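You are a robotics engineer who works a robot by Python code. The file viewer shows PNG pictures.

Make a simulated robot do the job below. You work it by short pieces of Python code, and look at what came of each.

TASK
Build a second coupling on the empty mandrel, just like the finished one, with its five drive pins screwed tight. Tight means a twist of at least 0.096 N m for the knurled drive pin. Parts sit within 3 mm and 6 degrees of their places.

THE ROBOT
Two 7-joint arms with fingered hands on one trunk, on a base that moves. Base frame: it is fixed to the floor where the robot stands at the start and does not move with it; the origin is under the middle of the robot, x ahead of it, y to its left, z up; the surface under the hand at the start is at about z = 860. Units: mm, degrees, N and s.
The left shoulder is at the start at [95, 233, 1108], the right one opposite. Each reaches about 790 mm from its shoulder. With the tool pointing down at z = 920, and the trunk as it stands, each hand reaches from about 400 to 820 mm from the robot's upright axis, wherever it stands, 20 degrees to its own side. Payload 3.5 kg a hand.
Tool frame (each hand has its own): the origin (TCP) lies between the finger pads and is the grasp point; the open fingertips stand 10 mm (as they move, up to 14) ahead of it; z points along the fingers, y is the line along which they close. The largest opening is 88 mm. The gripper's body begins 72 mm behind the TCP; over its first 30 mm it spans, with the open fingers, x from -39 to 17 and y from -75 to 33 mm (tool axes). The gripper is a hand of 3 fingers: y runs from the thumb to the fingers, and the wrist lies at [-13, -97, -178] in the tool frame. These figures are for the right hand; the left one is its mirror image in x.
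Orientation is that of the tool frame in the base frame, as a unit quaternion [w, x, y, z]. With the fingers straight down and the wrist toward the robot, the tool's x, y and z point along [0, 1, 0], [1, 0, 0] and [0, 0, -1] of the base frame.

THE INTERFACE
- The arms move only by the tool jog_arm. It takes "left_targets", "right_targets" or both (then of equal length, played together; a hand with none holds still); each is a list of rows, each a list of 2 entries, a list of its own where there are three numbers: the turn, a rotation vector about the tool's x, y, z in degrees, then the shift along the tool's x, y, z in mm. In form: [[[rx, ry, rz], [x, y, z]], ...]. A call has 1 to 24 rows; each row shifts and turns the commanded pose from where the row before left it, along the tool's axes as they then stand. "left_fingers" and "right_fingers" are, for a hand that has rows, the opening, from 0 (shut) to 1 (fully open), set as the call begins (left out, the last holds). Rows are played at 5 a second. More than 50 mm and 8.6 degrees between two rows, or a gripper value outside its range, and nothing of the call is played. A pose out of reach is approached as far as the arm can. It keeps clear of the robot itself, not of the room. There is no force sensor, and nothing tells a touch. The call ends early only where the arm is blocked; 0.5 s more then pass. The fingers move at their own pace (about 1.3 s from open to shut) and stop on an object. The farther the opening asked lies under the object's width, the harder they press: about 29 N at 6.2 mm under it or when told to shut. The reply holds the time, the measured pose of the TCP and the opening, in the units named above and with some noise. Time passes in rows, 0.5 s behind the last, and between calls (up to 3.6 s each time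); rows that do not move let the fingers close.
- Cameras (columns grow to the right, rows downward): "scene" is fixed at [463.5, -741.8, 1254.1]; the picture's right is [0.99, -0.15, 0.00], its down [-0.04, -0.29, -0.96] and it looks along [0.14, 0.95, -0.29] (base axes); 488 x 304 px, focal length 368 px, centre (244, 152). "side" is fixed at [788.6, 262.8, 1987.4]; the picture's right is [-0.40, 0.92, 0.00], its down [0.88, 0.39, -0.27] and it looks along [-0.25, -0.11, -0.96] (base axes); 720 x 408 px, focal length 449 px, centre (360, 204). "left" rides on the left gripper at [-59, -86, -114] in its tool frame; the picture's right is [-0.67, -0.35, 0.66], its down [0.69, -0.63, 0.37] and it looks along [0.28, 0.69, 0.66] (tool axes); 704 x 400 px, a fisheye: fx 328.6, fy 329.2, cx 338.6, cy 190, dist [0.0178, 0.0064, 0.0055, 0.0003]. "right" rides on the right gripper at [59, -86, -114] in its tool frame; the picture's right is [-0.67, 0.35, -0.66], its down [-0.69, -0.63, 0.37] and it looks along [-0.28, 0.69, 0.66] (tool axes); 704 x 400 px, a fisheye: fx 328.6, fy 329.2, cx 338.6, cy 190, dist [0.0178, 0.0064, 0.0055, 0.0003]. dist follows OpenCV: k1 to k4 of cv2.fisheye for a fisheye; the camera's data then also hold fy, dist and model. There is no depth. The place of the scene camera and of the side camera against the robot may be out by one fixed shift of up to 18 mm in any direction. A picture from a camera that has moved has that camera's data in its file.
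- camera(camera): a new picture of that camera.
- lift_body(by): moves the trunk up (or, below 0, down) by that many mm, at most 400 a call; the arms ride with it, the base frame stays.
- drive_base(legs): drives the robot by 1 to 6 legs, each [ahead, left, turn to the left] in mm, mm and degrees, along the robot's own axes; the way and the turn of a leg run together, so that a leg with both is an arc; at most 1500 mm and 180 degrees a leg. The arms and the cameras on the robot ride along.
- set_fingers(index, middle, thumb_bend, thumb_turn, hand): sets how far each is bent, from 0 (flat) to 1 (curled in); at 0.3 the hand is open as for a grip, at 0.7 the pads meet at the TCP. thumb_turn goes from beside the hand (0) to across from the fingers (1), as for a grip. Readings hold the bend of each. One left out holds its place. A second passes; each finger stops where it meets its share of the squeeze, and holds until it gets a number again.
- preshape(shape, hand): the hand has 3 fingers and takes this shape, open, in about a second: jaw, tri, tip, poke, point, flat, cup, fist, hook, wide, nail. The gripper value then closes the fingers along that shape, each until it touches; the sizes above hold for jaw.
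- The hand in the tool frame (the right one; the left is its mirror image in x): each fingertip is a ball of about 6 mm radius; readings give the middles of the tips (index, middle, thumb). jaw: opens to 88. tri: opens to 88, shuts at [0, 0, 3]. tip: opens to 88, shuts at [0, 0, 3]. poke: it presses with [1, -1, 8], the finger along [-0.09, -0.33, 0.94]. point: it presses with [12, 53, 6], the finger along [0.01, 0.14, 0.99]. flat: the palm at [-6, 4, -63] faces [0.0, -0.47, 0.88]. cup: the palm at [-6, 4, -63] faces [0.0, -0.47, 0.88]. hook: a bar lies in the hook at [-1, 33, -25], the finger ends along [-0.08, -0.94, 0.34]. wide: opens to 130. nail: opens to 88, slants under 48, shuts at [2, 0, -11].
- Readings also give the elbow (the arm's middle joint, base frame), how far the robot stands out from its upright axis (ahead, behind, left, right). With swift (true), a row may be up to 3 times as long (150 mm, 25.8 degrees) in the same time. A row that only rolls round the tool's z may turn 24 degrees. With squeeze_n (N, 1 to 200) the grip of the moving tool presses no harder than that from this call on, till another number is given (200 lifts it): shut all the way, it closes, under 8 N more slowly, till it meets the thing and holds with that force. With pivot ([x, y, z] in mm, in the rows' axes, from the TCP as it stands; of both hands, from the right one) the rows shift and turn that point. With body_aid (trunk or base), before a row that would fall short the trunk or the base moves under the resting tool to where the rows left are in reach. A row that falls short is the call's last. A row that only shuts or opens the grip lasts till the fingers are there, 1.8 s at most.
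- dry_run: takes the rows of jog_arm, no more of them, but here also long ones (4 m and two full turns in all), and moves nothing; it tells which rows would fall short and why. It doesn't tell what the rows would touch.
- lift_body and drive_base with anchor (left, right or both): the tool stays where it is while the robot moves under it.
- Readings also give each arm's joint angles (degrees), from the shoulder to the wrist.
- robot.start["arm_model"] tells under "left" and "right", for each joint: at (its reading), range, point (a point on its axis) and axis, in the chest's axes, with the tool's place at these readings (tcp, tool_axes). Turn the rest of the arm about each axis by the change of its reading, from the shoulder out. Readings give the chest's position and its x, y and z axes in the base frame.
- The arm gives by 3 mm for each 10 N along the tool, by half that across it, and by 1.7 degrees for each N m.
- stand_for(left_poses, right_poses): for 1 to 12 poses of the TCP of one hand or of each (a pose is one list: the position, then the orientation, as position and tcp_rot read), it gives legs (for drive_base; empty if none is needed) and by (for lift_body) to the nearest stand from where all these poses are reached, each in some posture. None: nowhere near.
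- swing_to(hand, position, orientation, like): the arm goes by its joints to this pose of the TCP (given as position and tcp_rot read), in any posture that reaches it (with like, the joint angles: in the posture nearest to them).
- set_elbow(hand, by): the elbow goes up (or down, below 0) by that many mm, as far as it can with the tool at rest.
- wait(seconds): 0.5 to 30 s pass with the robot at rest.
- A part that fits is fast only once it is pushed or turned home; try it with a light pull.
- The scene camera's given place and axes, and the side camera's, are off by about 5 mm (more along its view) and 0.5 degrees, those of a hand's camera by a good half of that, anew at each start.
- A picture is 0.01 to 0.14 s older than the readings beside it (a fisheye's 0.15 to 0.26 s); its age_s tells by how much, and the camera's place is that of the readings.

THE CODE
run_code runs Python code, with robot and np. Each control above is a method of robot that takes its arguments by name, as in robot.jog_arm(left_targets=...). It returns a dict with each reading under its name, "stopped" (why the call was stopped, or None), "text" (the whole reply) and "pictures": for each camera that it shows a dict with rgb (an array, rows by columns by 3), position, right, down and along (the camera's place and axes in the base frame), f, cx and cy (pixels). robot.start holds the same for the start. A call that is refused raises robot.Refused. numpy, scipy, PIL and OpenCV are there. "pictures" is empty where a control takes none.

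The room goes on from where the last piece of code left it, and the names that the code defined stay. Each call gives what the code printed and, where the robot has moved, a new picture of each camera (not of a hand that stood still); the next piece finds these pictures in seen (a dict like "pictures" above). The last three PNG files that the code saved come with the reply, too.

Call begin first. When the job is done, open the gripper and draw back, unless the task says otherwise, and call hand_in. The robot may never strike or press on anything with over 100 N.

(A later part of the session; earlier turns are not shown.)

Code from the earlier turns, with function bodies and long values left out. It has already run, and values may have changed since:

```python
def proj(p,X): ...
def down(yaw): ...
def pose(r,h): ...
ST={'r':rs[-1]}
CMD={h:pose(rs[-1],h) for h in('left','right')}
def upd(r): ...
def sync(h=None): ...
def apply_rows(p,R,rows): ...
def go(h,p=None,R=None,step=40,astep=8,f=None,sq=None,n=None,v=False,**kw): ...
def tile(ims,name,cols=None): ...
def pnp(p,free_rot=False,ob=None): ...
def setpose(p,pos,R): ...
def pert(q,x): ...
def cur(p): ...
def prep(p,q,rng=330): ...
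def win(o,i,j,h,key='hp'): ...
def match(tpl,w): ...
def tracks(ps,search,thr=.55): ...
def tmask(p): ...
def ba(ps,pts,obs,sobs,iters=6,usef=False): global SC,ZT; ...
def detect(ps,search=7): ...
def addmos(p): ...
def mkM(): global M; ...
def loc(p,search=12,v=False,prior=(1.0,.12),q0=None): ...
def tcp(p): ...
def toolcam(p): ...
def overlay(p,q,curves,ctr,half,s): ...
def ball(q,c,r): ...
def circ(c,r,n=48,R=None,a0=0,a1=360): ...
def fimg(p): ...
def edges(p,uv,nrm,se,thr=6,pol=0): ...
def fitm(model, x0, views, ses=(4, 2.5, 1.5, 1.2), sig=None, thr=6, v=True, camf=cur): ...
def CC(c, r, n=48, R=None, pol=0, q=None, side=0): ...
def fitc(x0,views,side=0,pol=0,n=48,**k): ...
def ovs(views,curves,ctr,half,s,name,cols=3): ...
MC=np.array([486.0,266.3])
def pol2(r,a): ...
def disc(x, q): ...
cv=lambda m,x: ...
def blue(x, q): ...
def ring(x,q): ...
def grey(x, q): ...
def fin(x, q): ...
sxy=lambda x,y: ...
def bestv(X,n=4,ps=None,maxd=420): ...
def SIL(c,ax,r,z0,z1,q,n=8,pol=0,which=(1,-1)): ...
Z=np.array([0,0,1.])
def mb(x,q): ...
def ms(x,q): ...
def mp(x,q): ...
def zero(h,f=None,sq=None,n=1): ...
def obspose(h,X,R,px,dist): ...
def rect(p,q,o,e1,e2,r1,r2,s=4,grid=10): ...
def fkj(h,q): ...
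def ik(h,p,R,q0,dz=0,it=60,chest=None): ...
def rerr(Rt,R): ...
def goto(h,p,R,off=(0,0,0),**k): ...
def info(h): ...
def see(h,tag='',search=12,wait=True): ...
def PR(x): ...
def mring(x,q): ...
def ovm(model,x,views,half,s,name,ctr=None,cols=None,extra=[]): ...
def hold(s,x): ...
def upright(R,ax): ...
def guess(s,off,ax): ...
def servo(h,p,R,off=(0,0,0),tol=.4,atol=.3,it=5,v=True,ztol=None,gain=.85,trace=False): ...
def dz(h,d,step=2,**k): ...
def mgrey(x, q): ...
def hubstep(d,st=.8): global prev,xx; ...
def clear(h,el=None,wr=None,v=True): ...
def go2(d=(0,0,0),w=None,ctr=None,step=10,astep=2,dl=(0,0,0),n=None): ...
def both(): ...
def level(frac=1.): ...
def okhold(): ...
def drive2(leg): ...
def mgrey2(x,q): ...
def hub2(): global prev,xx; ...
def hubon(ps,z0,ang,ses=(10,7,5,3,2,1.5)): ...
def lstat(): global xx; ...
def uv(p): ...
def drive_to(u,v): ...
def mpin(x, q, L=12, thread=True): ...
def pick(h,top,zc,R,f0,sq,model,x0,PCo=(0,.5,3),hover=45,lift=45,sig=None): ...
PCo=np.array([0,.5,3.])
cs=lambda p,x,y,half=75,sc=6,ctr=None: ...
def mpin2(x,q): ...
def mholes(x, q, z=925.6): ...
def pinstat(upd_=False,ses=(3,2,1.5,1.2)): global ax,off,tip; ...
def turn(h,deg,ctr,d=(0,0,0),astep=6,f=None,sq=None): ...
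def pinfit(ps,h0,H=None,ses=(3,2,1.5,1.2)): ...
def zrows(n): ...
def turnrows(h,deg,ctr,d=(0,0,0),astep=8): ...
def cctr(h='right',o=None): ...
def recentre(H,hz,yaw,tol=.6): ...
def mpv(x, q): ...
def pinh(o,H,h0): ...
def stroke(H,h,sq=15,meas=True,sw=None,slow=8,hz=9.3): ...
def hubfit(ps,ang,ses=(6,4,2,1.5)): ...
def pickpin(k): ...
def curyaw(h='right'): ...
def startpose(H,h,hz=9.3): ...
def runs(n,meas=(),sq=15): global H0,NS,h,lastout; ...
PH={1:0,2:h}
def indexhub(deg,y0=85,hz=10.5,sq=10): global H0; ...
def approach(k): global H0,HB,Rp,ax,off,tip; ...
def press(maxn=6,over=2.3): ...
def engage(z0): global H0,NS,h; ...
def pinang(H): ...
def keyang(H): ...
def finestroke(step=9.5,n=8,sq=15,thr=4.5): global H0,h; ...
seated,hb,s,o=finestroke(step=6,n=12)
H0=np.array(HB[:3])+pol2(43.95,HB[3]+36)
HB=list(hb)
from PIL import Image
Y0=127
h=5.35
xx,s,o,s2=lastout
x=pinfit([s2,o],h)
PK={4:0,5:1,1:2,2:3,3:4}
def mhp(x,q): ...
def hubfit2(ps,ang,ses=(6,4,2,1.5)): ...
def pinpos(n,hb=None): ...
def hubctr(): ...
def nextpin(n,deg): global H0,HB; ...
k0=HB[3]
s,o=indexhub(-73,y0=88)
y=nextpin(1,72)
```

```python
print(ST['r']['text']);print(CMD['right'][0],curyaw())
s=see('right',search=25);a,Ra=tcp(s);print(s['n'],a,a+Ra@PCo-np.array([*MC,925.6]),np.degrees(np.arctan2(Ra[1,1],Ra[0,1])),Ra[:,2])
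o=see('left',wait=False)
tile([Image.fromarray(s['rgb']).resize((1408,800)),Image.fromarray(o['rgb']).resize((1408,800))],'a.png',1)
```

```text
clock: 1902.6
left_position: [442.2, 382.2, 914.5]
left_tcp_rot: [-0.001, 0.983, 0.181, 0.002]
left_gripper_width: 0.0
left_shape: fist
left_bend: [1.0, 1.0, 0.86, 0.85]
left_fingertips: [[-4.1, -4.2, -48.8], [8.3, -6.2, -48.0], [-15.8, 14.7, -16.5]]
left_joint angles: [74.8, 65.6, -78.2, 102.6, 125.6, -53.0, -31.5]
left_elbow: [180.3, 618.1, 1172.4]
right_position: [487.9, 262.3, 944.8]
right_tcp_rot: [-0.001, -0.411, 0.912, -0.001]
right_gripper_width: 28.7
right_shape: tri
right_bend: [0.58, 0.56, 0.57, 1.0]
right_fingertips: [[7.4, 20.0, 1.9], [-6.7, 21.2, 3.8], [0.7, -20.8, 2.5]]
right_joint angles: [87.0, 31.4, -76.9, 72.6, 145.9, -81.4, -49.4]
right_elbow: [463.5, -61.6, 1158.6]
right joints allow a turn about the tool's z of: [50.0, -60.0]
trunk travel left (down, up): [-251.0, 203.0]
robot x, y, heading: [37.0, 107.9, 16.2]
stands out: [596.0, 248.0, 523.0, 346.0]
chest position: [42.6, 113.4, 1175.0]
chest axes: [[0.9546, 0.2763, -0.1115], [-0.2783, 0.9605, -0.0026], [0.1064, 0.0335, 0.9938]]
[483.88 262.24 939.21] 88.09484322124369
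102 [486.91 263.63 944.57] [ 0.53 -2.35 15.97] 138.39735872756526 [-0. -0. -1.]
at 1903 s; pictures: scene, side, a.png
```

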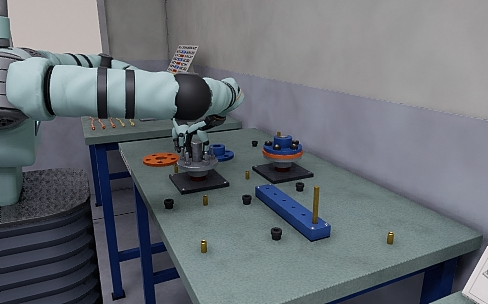

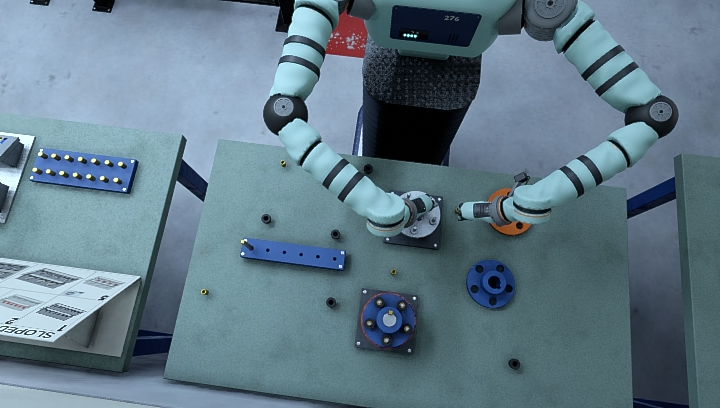

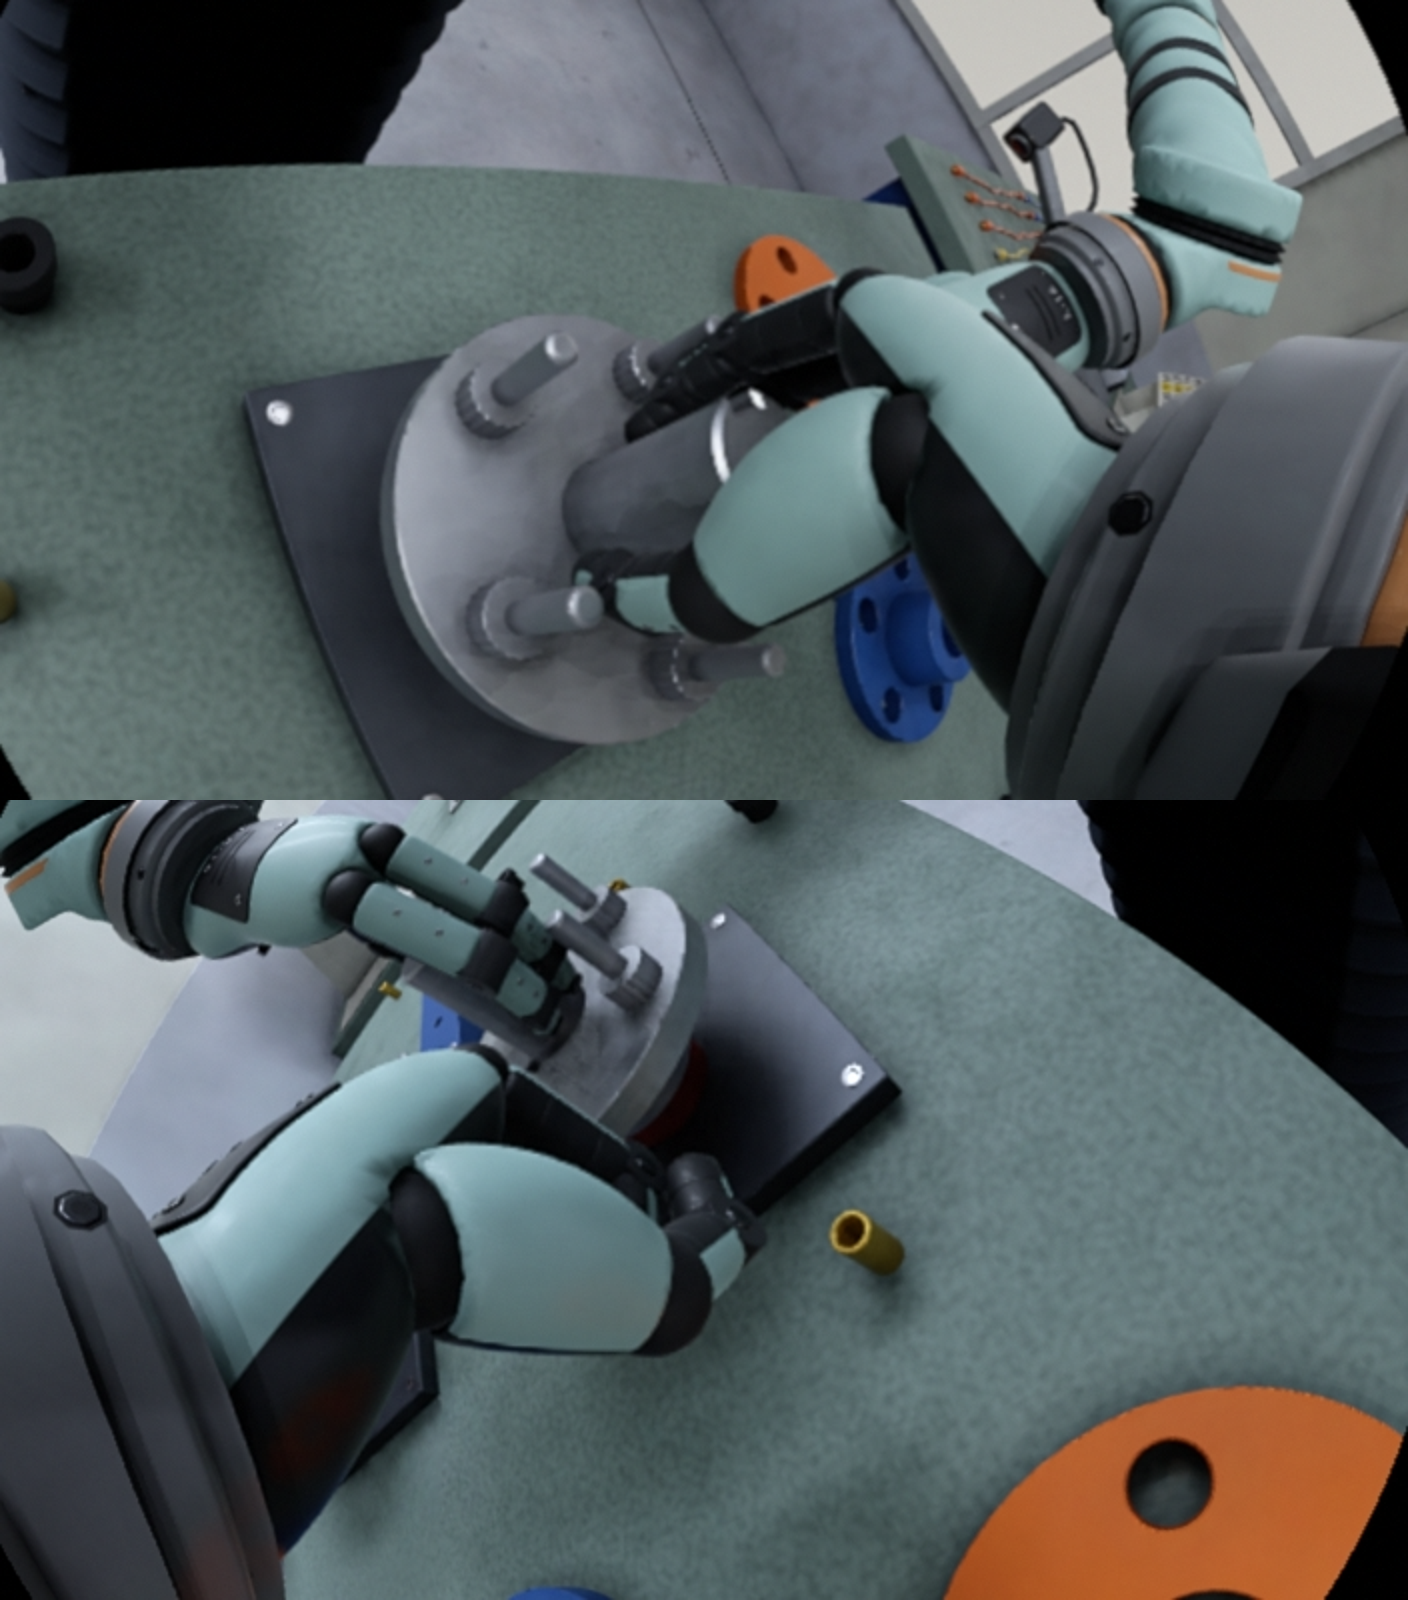

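```python
class Short(Exception):pass
def play(h,rows,f=None,sq=None,**kw):
    for i in range(0,len(rows),24):
        a={h+'_targets':rows[i:i+24]};a.update(kw)
        if f is not None: a[h+'_fingers']=float(f)
        if sq is not None: a['squeeze_n']=sq
        p0,R0=pose(ST['r'],h);d0=CMD[h][0]-p0;w0=rerr(CMD[h][1],R0)
        r=upd(robot.jog_arm(**a))
        if r['stopped']:
            print('STOPPED',r['stopped']);sync(h);raise Short(r['stopped'])
        CMD[h]=apply_rows(*CMD[h],rows[i:i+24])
        p1,R1=pose(r,h);d1=CMD[h][0]-p1;w1=rerr(CMD[h][1],R1)
        first=r['text'].split('\n')[0]
        extra=[l for l in r['text'].split('\n') if ('short' in l or 'row' in l or 'reach' in l or 'limit' in l)]
        if extra:print('NOTE',extra)
        if np.linalg.norm(d1-d0)>8 or np.linalg.norm(w1-w0)>2.5:
            print('FELL SHORT?',d1-d0,w1-w0,r['text'][:300]);sync(h);raise Short('pose off')
    return r
sync('right')
go('right',CMD['right'][0]+CMD['right'][1][:,1]*1.5,n=2,f=.36)
dz('right',20,3);dz('right',50,6);info('right');clear('right')
s=see('right',search=25);o=see('left',wait=False)
best=[]
for a0 in range(35,65,6):
    hb=hubfit2([s,o],a0);best.append(hb);print(hb)
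```

```text
right w 31.5 tips [[7.0, 21.1, 4.0], [-7.4, 21.1, 3.4], [0.1, -23.3, 2.4]] q [92.6, 34.1, -73.2, 74.7, 150.4, -87.7, -42.0] elbow [468.6, -65.2, 1196.2]
right elbow [ 468.6  -65.2 1196.2] clear [(148, 'cam', 'mandrel'), (149, 'cam', 'hubpins'), (179, 'fore', 'mandrel'), (186, 'fore', 'hubpins')]
[486.5  267.41 925.86  38.64]
[486.48 267.36 925.83  38.75]
[486.35 266.82 925.82  49.92]
[486.34 266.83 925.82  49.92]
[486.21 266.48 925.68  59.29]
at 1908 s; pictures: scene, right, side
```

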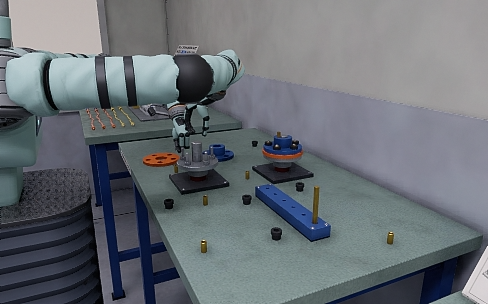

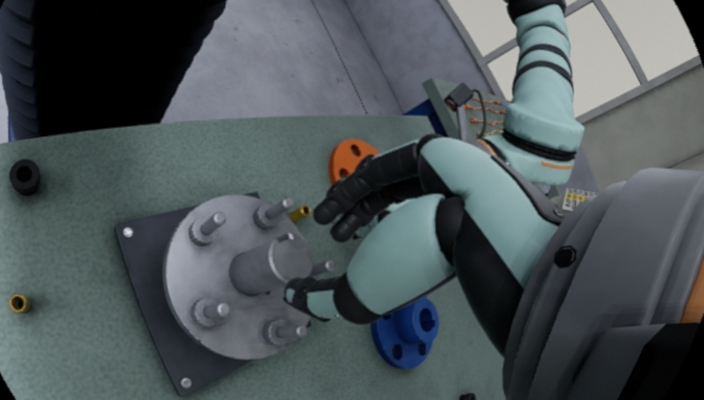

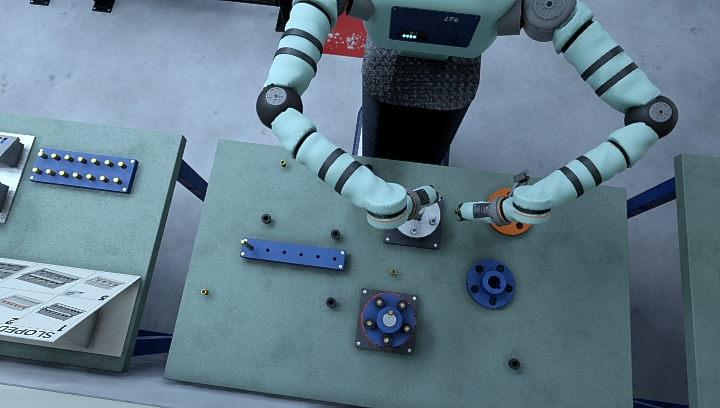

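```python
hb=hubfit2([s,o],49.9);print(hb)
ovm(mhp,hb,[s,o],110,3,'b.png',extra=[np.array([np.array(hb[:3])+pol2(r,hb[3]) for r in(15,17,19.3)])])
am=robot.start['arm_model']['right'];print({k:(v if k!='joints' else [(j['at'],j['range']) for j in v]) for k,v in am.items()} if isinstance(am,dict) else am)
```

```text
[486.34 266.83 925.82  49.92]
{'at': [151.17, 56.47, -80.04, 102.01, -111.6, 115.73, -139.59], 'range': [[-66.0, 170.0], [-23.0, 147.0], [-147.0, 147.0], [2.0, 144.0], [-164.0, 164.0], [-164.0, 164.0], [-172.0, 172.0]], 'point': [[36.8, -174.2, 0.5], [46.3, -230.5, 36.2], [79.8, -267.2, 111.7], [162.3, -326.2, 298.7], [179.8, -242.6, 342.5], [192.9, -52.5, 380.5], [234.5, -52.4, 344.4]], 'axis': [[-0.0006, -0.9556, 0.2945], [0.8774, -0.1418, -0.4584], [0.371, -0.4053, 0.8355], [-0.9168, -0.0165, 0.3991], [0.0675, 0.9784, 0.1955], [0.0091, 0.6606, -0.7507], [0.7552, 0.0019, -0.6555]], 'slides': [False, False, False, False, False, False, False], 'tcp': [324.8, -39.4, 226.8], 'tool_axes': [[-0.0011, 1.0, 0.0016], [0.978, 0.0007, 0.2086], [0.2086, 0.0018, -0.978]]}
at 1908 s; pictures: b.png
```

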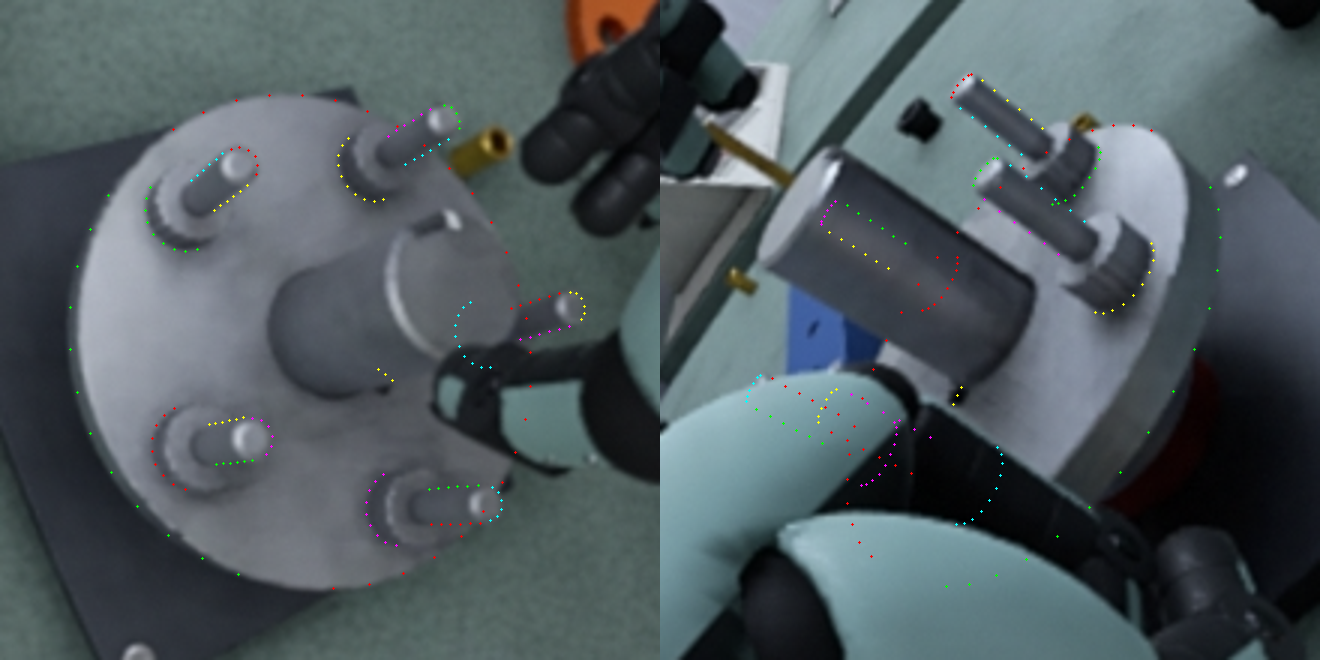

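```python
HB=[486.25,266.5,925.6,hb[3]]
def elbow(h,z):
    by=z-ST['r'][h+'_elbow'][2]
    if abs(by)>12:
        r=upd(robot.set_elbow(hand=h,by=float(by)))
        if r['stopped']:print('elbow stopped',r['stopped'])
    info(h)
def dryturn(h,deg,ctr,astep=4):
    t=robot.dry_run(**{h+'_targets':turnrows(h,deg,ctr,astep=max(astep,abs(deg)/23))})['text'];return t
H0=pinpos(5);y=pinang(H0)-90
goto('right',H0+[0,0,85],down(y),PCo,step=15,astep=6,f=.33);info('right')
elbow('right',1270)
s=servo('right',H0+[0,0,45],down(y),PCo,tol=1,ztol=2,it=0)
go('right',CMD['right'][0]+s['e'],step=6)
s=servo('right',H0+[0,0,45],down(y),PCo,tol=1,ztol=2,it=2);dz('right',-33,5)
s=servo('right',H0+[0,0,10.5],down(y),PCo,tol=.8,ztol=.7,it=3,gain=.7);info('right')
print(dryturn('right',-54,hubctr()))
```

```text
right w 29.7 tips [[6.7, 19.9, 2.7], [-7.4, 20.0, 3.2], [-0.2, -21.1, 1.9]] q [111.6, 42.2, -96.3, 111.1, 85.6, -48.2, 66.4] elbow [449.1, -83.9, 1296.5]
right w 29.7 tips [[6.7, 19.9, 2.7], [-7.4, 20.0, 3.2], [-0.2, -21.1, 1.9]] q [107.1, 42.6, -90.6, 111.2, 86.2, -53.8, 65.9] elbow [454.6, -88.7, 1273.3]
servo right 0 e [ -3.57   0.97 -41.67] w [ 0.4  -0.07  0.37] n 95
servo right 2 e [ 0.12 -0.24  0.93] w [ 0.06 -0.05 -0.12] n 90
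servo right 2 e [ 0.42 -0.45 -0.33] w [ 0.09 -0.04 -0.1 ] n 86
right w 29.7 tips [[6.7, 19.9, 2.7], [-7.4, 20.0, 3.2], [-0.2, -21.1, 1.9]] q [98.8, 39.0, -92.5, 110.8, 72.4, -52.6, 71.0] elbow [466.8, -83.1, 1213.3]
every row is in reach
right fingertips at the last pose, as now bent (base frame): [[492.0, 321.0, 937.0], [495.0, 307.0, 937.0], [454.0, 304.0, 937.0]]
at 1923 s; pictures: scene, right, side
```

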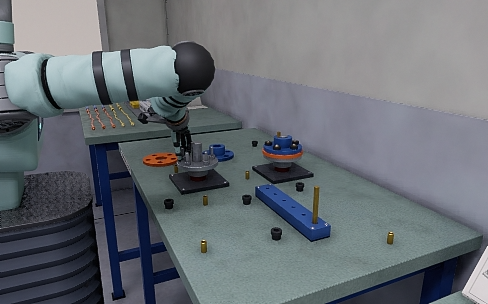

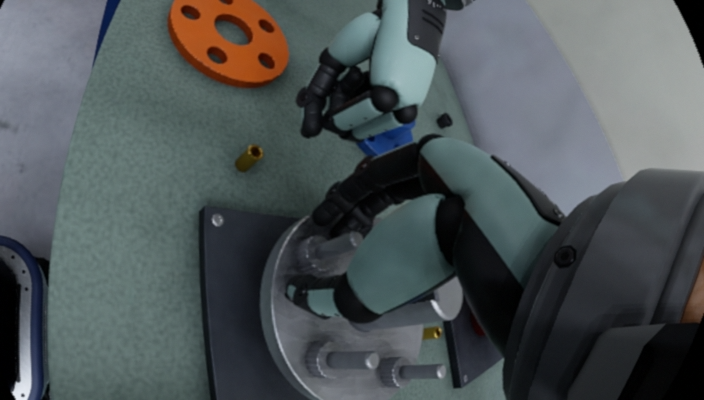

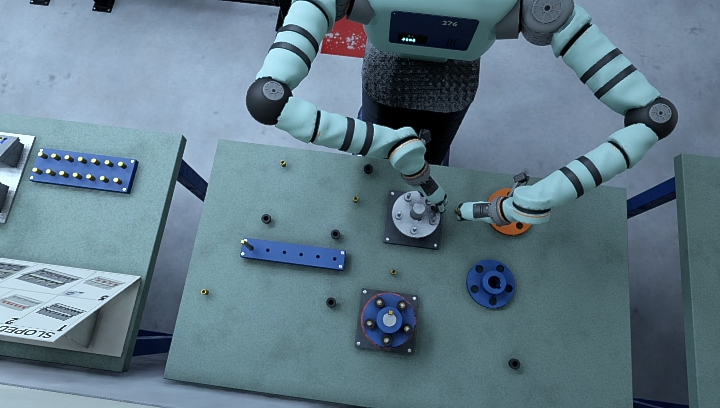

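```python
def carry(deg,sq=10):
    global HB
    c=hubctr();t=dryturn('right',deg,c);assert t.startswith('every row'),t
    zero('right',0,sq,n=4);info('right')
    turn('right',deg,c,astep=4);info('right')
    zero('right',.33,sq,n=4);HB[3]+=deg*.97
def over(n,zel=1275):
    global H0,HB
    dz('right',36,6)
    ang=pinang(pinpos(n));turn('right',ang-90-curyaw(),hubctr(),astep=6)
    if abs(ST['r']['right_elbow'][2]-zel)>30:elbow('right',zel)
    s=see('right');o=see('left',wait=False);hb=hubfit2([s,o],HB[3]);print('hub',hb)
    ovm(mhp,hb,[s,o],110,3,'b.png')
    assert abs(hb[3]-HB[3])<5 and np.hypot(hb[0]-486.25,hb[1]-266.5)<.9
    HB=[486.25,266.5,925.6,hb[3]];H0=pinpos(n);y=pinang(H0)-90
    s=servo('right',H0+[0,0,45],down(y),PCo,tol=1,ztol=2,it=3);assert np.linalg.norm(s['e'])<3
    return y
def down2(y,hz=10.5):
    dz('right',-43.5+hz,5);s=servo('right',H0+[0,0,hz],down(y),PCo,tol=.8,ztol=.7,it=3,gain=.7);info('right')
carry(-52);y=over(1)
```

```text
right w 10.5 tips [[7.1, 10.9, 3.6], [-7.1, 11.5, 4.3], [-0.3, -13.3, 1.3]] q [98.9, 39.0, -92.5, 110.8, 72.4, -52.6, 71.0] elbow [466.8, -83.1, 1213.3]
right w 12.0 tips [[8.6, 10.1, 3.0], [-6.7, 10.7, 3.2], [1.1, -14.1, 1.6]] q [107.4, 22.7, -96.5, 99.1, 85.0, -88.3, 134.4] elbow [449.5, 11.8, 1232.0]
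right w 28.3 tips [[8.0, 19.5, 2.9], [-7.2, 21.1, 2.7], [0.1, -20.5, 2.4]] q [114.5, 44.7, -103.7, 110.7, 100.6, -30.5, 25.7] elbow [453.3, -90.0, 1278.6]
hub [486.35 266.36 925.84   0.59]
servo right 1 e [-0.15 -0.13  0.35] w [-0.01 -0.05 -0.16] n 93
at 1938 s; pictures: scene, right, side, b.png
```

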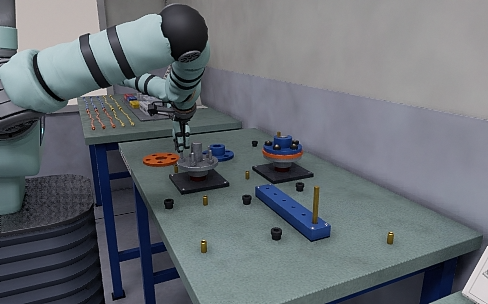

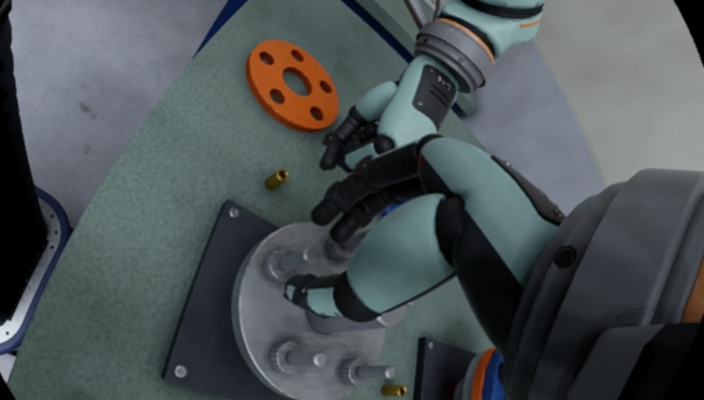

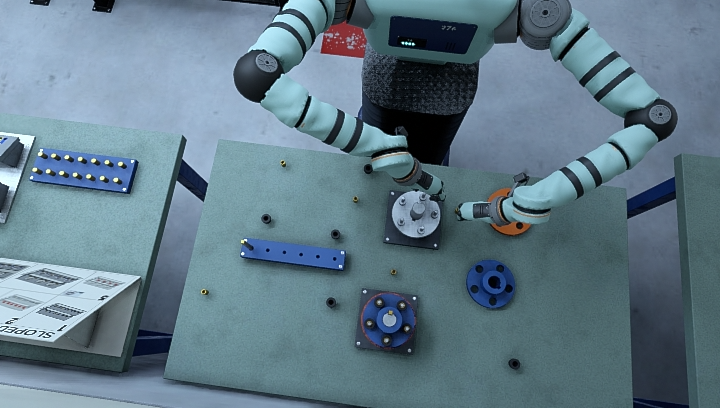

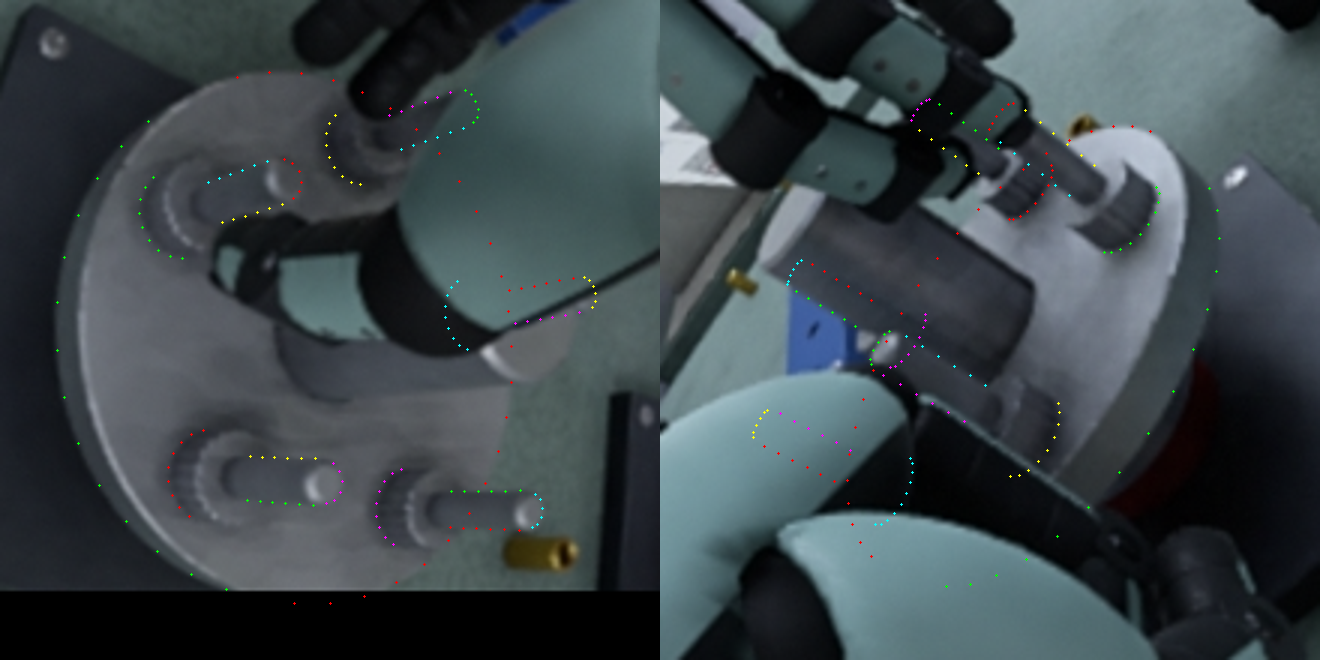

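```python
down2(y);carry(-75);y=over(2);down2(y,9.5)
```

```text
servo right 2 e [ 0.17  0.64 -0.49] w [ 0.   -0.05 -0.16] n 88
right w 28.3 tips [[8.0, 19.5, 2.9], [-7.2, 21.1, 2.7], [0.1, -20.5, 2.4]] q [111.8, 43.1, -106.0, 109.7, 96.5, -27.2, 23.9] elbow [462.7, -88.5, 1261.7]
right w 10.5 tips [[8.2, 9.5, 3.8], [-7.0, 12.0, 3.4], [0.4, -12.3, 2.4]] q [111.8, 43.1, -106.0, 109.7, 96.4, -27.2, 23.9] elbow [462.7, -88.5, 1261.7]
right w 11.4 tips [[8.0, 9.5, 3.3], [-6.5, 11.0, 2.0], [1.0, -12.8, 2.1]] q [121.8, 21.7, -107.0, 100.8, 90.5, -75.9, 135.7] elbow [428.1, 31.6, 1273.4]
hub [486.28 266.28 925.84 -70.86]
servo right 1 e [-0.06 -0.54 -0.06] w [ 0.01 -0.12  0.23] n 93
servo right 3 e [ 0.08 -0.16 -0.  ] w [-0.12 -0.06  0.06] n 89
right w 28.6 tips [[7.7, 19.6, 2.8], [-6.5, 20.3, 2.7], [-0.3, -21.2, 2.9]] q [105.6, 44.0, -99.4, 109.4, 95.0, -33.4, 24.4] elbow [466.6, -96.2, 1236.1]
at 1965 s; pictures: scene, right, side, b.png
```

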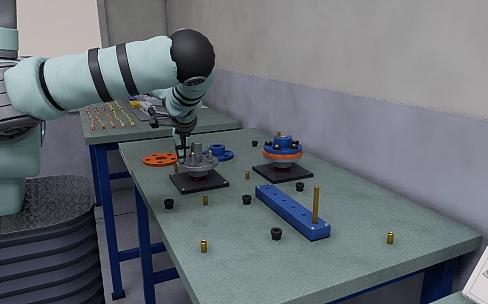

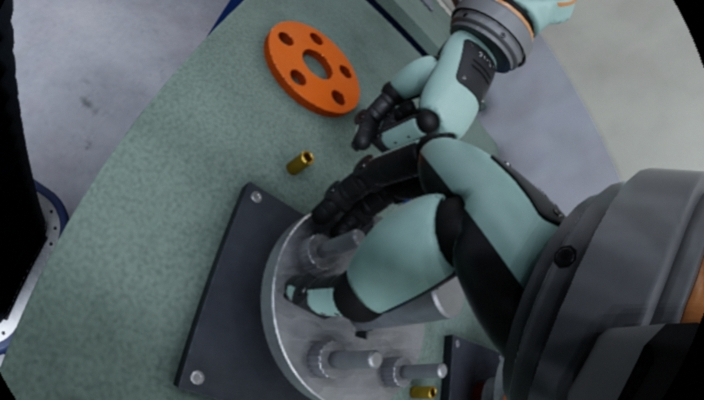

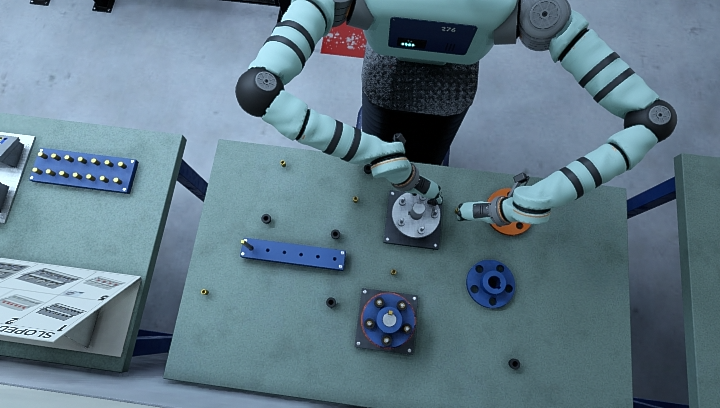

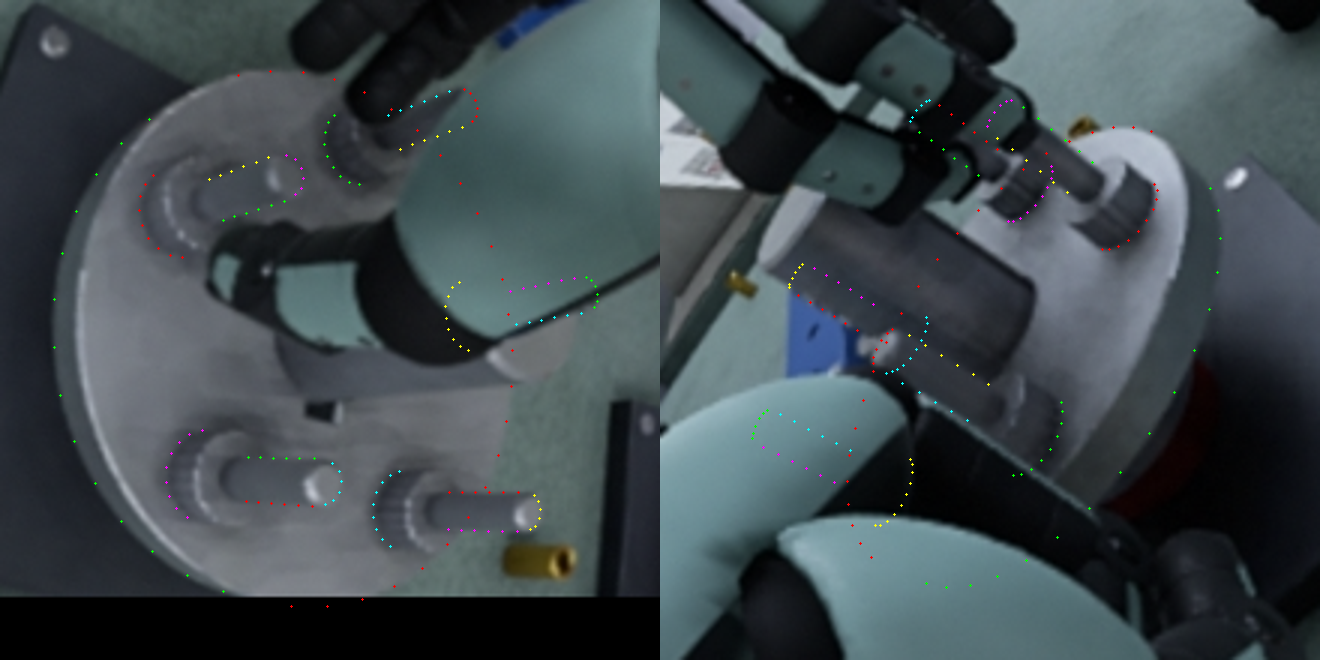

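```python
def finestroke(n,step=7.5,N=10,sq=15,thr=4):
    global h,H0,HB
    e=recentre(H0,9.3,Y0);zero('right',0,sq,n=4)
    s=see('right');k0=hubfit2([s],keyang(H0),ses=(3,2,1.5))[3];L=[round(float(k0),1)];seated=False;k=k0
    for i in range(N):
        turn('right',-step,cctr(),astep=4);h-=step/360*1.25
        s=see('right');k=hubfit2([s],k,ses=(6,3,2,1.5))[3];L.append(round(float(k-k0),1))
        if k-k0<-thr: seated=True;break
    print(L,'h',h);PH[n]=h
    zero('right',.33,sq,n=3);s=see('right');o=see('left',wait=False);hb=hubfit2([s,o],k);print(hb)
    HB[3]=hb[3];H0=pinpos(n)
    return seated,hb,s,o
h=PH[2];Y0=128;startpose(H0,h);runs(2,(0,1));PH[2]=h
for it in range(2):
    seated,hb,s,o=finestroke(2)
    if seated:break
    turn('right',Y0-curyaw(),cctr(),astep=8)
print(seated,curyaw());info('right');ovm(mhp,hb,[s,o],110,3,'b.png')
```

```text
servo right 1 e [-0.06 -0.1   0.2 ] w [ 0.09 -0.22  0.01] n 82
e [-0.11 -0.02  0.23] pin [-0.74 -0.11  0.64] hand [-0.08  1.1   8.96] twist 0.36 rel [-0.05  0.06  0.11] w 11.4 [[7.3, 9.8, 2.2], [-8.2, 11.0, 4.1], [-1.2, -12.3, 2.1]]
20 0.66
e [ 0.28 -0.35  0.39] pin [ 0.41 -0.08  0.42] hand [1.48 0.23 9.05] twist 0.52 rel [-0.04  0.07  0.1 ] w 10.6 [[9.1, 9.6, 3.7], [-6.6, 10.3, 2.8], [1.2, -13.5, 1.8]]
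21 0.4
[-70.6, 0.2, -0.1, -0.4, -0.1, 0.3, 0.5, 0.3, 0.0, 0.0, 0.2] h 0.13558333333333208
[485.92 266.33 925.66 -70.39]
[-70.3, -0.4, -0.7, -0.9, -0.5, -0.9, -1.9, -1.9, -0.5, 5.2, 4.7] h -0.12483333333333455
[484.95 266.5  927.5  -66.54]
STOPPED stopped in row 10 (right hand): the arm was blocked; the commanded pose is now the measured one
Traceback (most recent call last):
  File "code120", line 17, in <module>
    turn('right',Y0-curyaw(),cctr(),astep=8)
    ~~~~^^^^^^^^^^^^^^^^^^^^^^^^^^^^^^^^^^^^
  File "code72", line 6, in turn
    return play(h,rows,f,sq)
  File "code115", line 10, in play
    print('STOPPED',r['stopped']);sync(h);raise Short(r['stopped'])
                                          ^^^^^^^^^^^^^^^^^^^^^^^^^
Short: stopped in row 10 (right hand): the arm was blocked; the commanded pose is now the measured one
at 2030 s; pictures: scene, right, side
```

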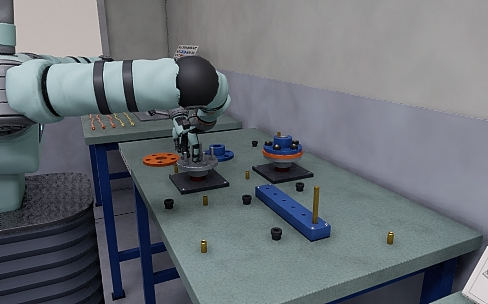

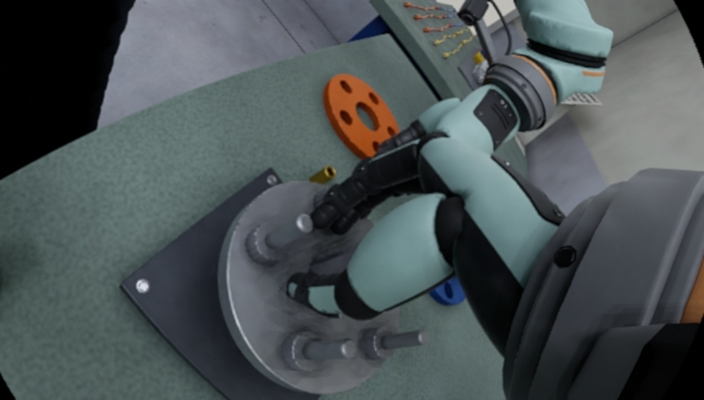

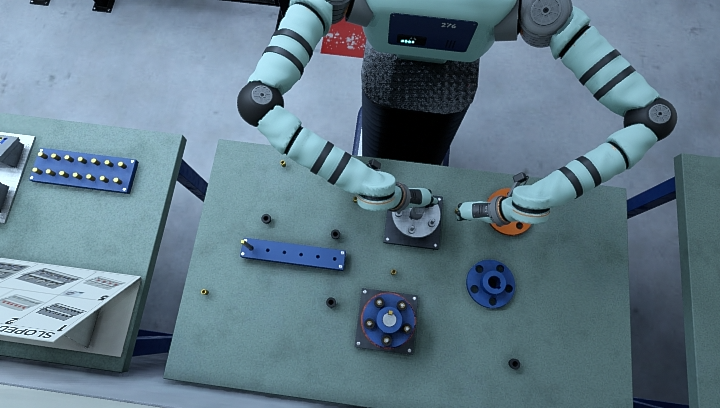

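```python
print(ST['r']['text']);print(CMD['right'][0],curyaw())
s=see('right',search=25);a,Ra=tcp(s);print(s['n'],a,a+Ra@PCo-np.array([*MC,925.6]),np.degrees(np.arctan2(Ra[1,1],Ra[0,1])),Ra[:,2])
o=see('left',wait=False)
tile([Image.fromarray(s['rgb']).resize((1408,800)),Image.fromarray(o['rgb']).resize((1408,800))],'a.png',1)
```

```text
clock: 2030.4
left_position: [441.8, 380.1, 915.5]
left_tcp_rot: [-0.001, 0.983, 0.182, 0.001]
left_gripper_width: 0.0
left_shape: fist
left_bend: [1.0, 1.0, 0.86, 0.85]
left_fingertips: [[-4.1, -4.2, -48.8], [8.3, -6.2, -48.0], [-15.8, 14.7, -16.5]]
left_joint angles: [76.1, 67.5, -76.8, 105.1, 125.7, -54.2, -29.2]
left_elbow: [176.8, 622.9, 1162.7]
right_position: [468.0, 257.6, 941.2]
right_tcp_rot: [-0.006, -0.237, 0.971, 0.017]
right_gripper_width: 27.9
right_shape: tri
right_bend: [0.58, 0.52, 0.58, 1.0]
right_fingertips: [[7.5, 18.4, 2.9], [-4.1, 25.0, 4.2], [0.5, -20.0, 3.4]]
right_joint angles: [94.4, 42.1, -88.5, 92.7, 136.4, -51.3, -34.3]
right_elbow: [470.3, -100.1, 1190.7]
right joints allow a turn about the tool's z of: [30.0, -70.0]
trunk travel left (down, up): [-240.0, 215.0]
robot x, y, heading: [36.9, 107.9, 16.2]
stands out: [547.0, 248.0, 523.0, 393.0]
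chest position: [49.4, 112.7, 1162.5]
chest axes: [[0.9526, 0.2762, -0.1278], [-0.2785, 0.9604, 0.0005], [0.1229, 0.0351, 0.9918]]
stopped in row 10 (right hand): the arm was blocked; the commanded pose is now the measured one
[468.  257.6 941.2] 117.4292381894797
100 [469.07 257.32 942.38] [-17.22  -8.44  13.8 ] 117.57224723822738 [-0.02  0.03 -1.  ]
at 2031 s; pictures: scene, side, a.png
```

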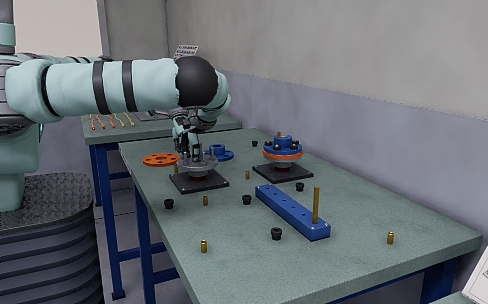

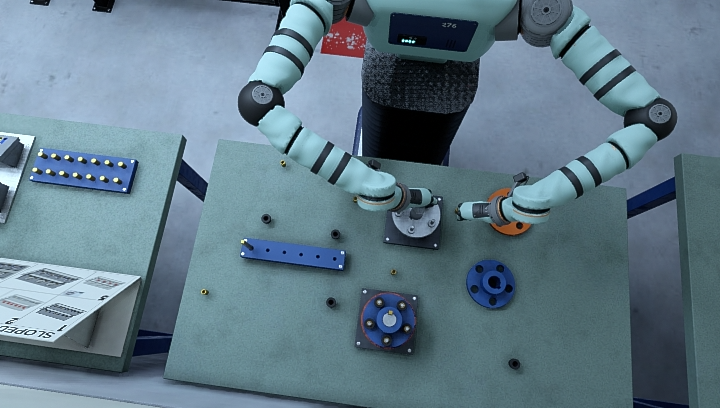

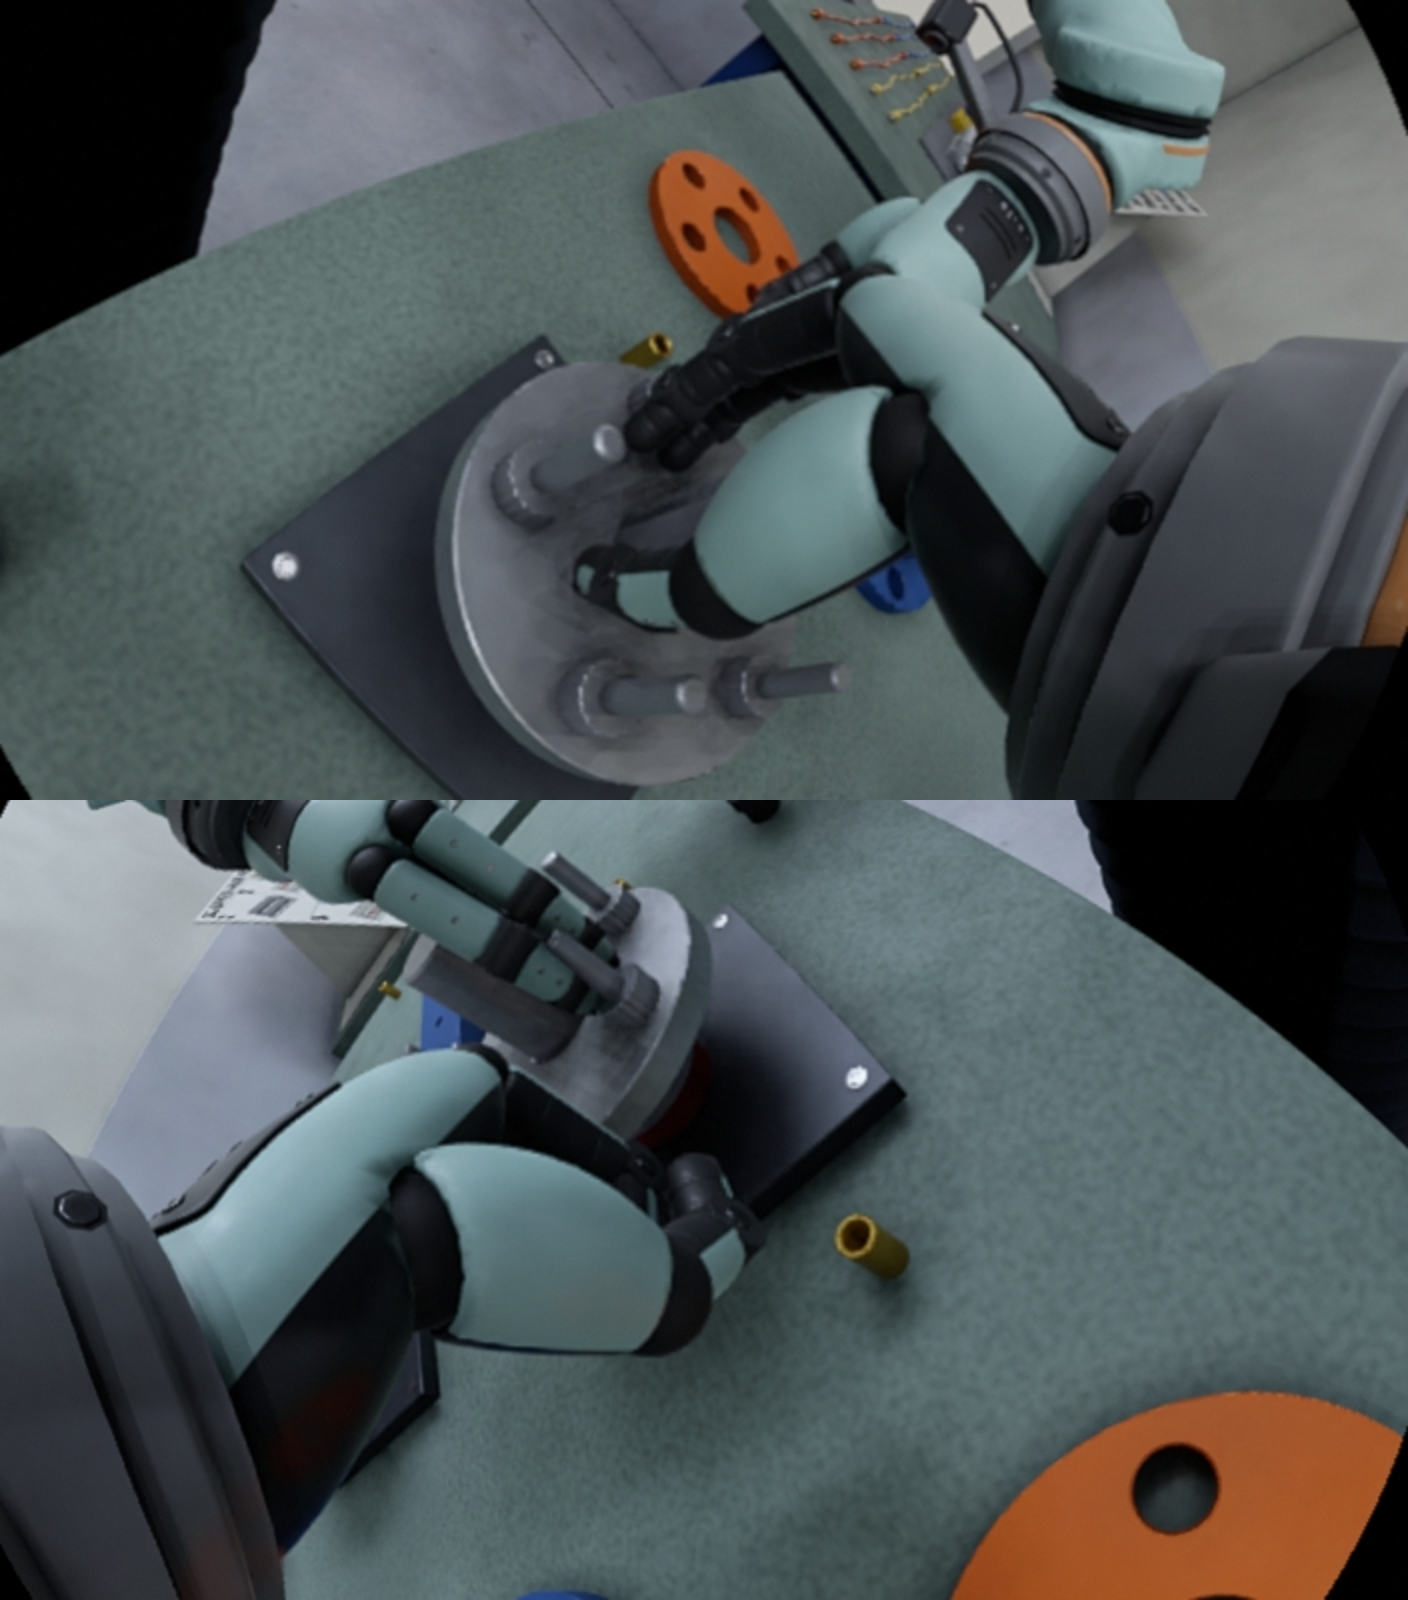

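```python
go('right',CMD['right'][0]+pol2(3,206),n=3);info('right')
dz('right',30,3);info('right');dz('right',45,6)
go('right',R=down(curyaw()),astep=2);info('right')
s=see('right',search=25);o=see('left',wait=False)
def hubscan(ps,a0=0):
    out=[]
    for a in np.arange(a0,a0+72,1.5):
        sc=0
        for p in ps:
            q=cur(p);m=mhp([486.25,266.5,925.6,a],q)[2:];X=np.vstack([c[0] for c in m]);Nn=np.vstack([c[1] for c in m]);vis=np.concatenate([c[3] for c in m])
            u=proj(q,X);tg=proj(q,X+.05*Nn)-u;tg/=np.linalg.norm(tg,axis=1)[:,None];nr=np.c_[-tg[:,1],tg[:,0]]
            of,ok=edges(p,u,nr,1.5,5,0);sc+=(ok&vis&(abs(of)<1.2)).sum()
        out.append((sc,a))
    return sorted(out)[::-1][:4]
sc=hubscan([s,o],-140);print(sc)
hb=hubfit2([s,o],sc[0][1],ses=(3,2,1.5));print(hb)
ovm(mhp,hb,[s,o],110,3,'b.png',extra=[np.array([np.array(hb[:3])+pol2(r,hb[3]) for r in(15,17,19.3)])])
```

```text
right w 25.9 tips [[6.7, 19.5, 3.0], [-8.0, 18.8, 3.3], [0.5, -20.0, 3.4]] q [94.4, 42.4, -88.5, 93.3, 136.2, -51.5, -33.9] elbow [472.7, -103.6, 1194.4]
right w 25.0 tips [[6.7, 19.5, 3.0], [-6.5, 19.0, 3.6], [0.5, -20.0, 3.4]] q [97.4, 43.6, -87.9, 93.6, 139.6, -53.8, -32.9] elbow [466.9, -103.7, 1216.0]
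right w 25.0 tips [[6.7, 19.5, 3.0], [-6.5, 19.0, 3.6], [0.5, -20.0, 3.4]] q [104.2, 45.6, -86.1, 94.7, 143.2, -59.9, -27.0] elbow [465.0, -100.2, 1237.8]
[(np.int64(118), np.float64(-101.0)), (np.int64(118), np.float64(-102.5)), (np.int64(81), np.float64(-104.0)), (np.int64(74), np.float64(-105.5))]
[ 486.01  266.45  925.46 -101.8 ]
at 2038 s; pictures: scene, right, side, b.png
```

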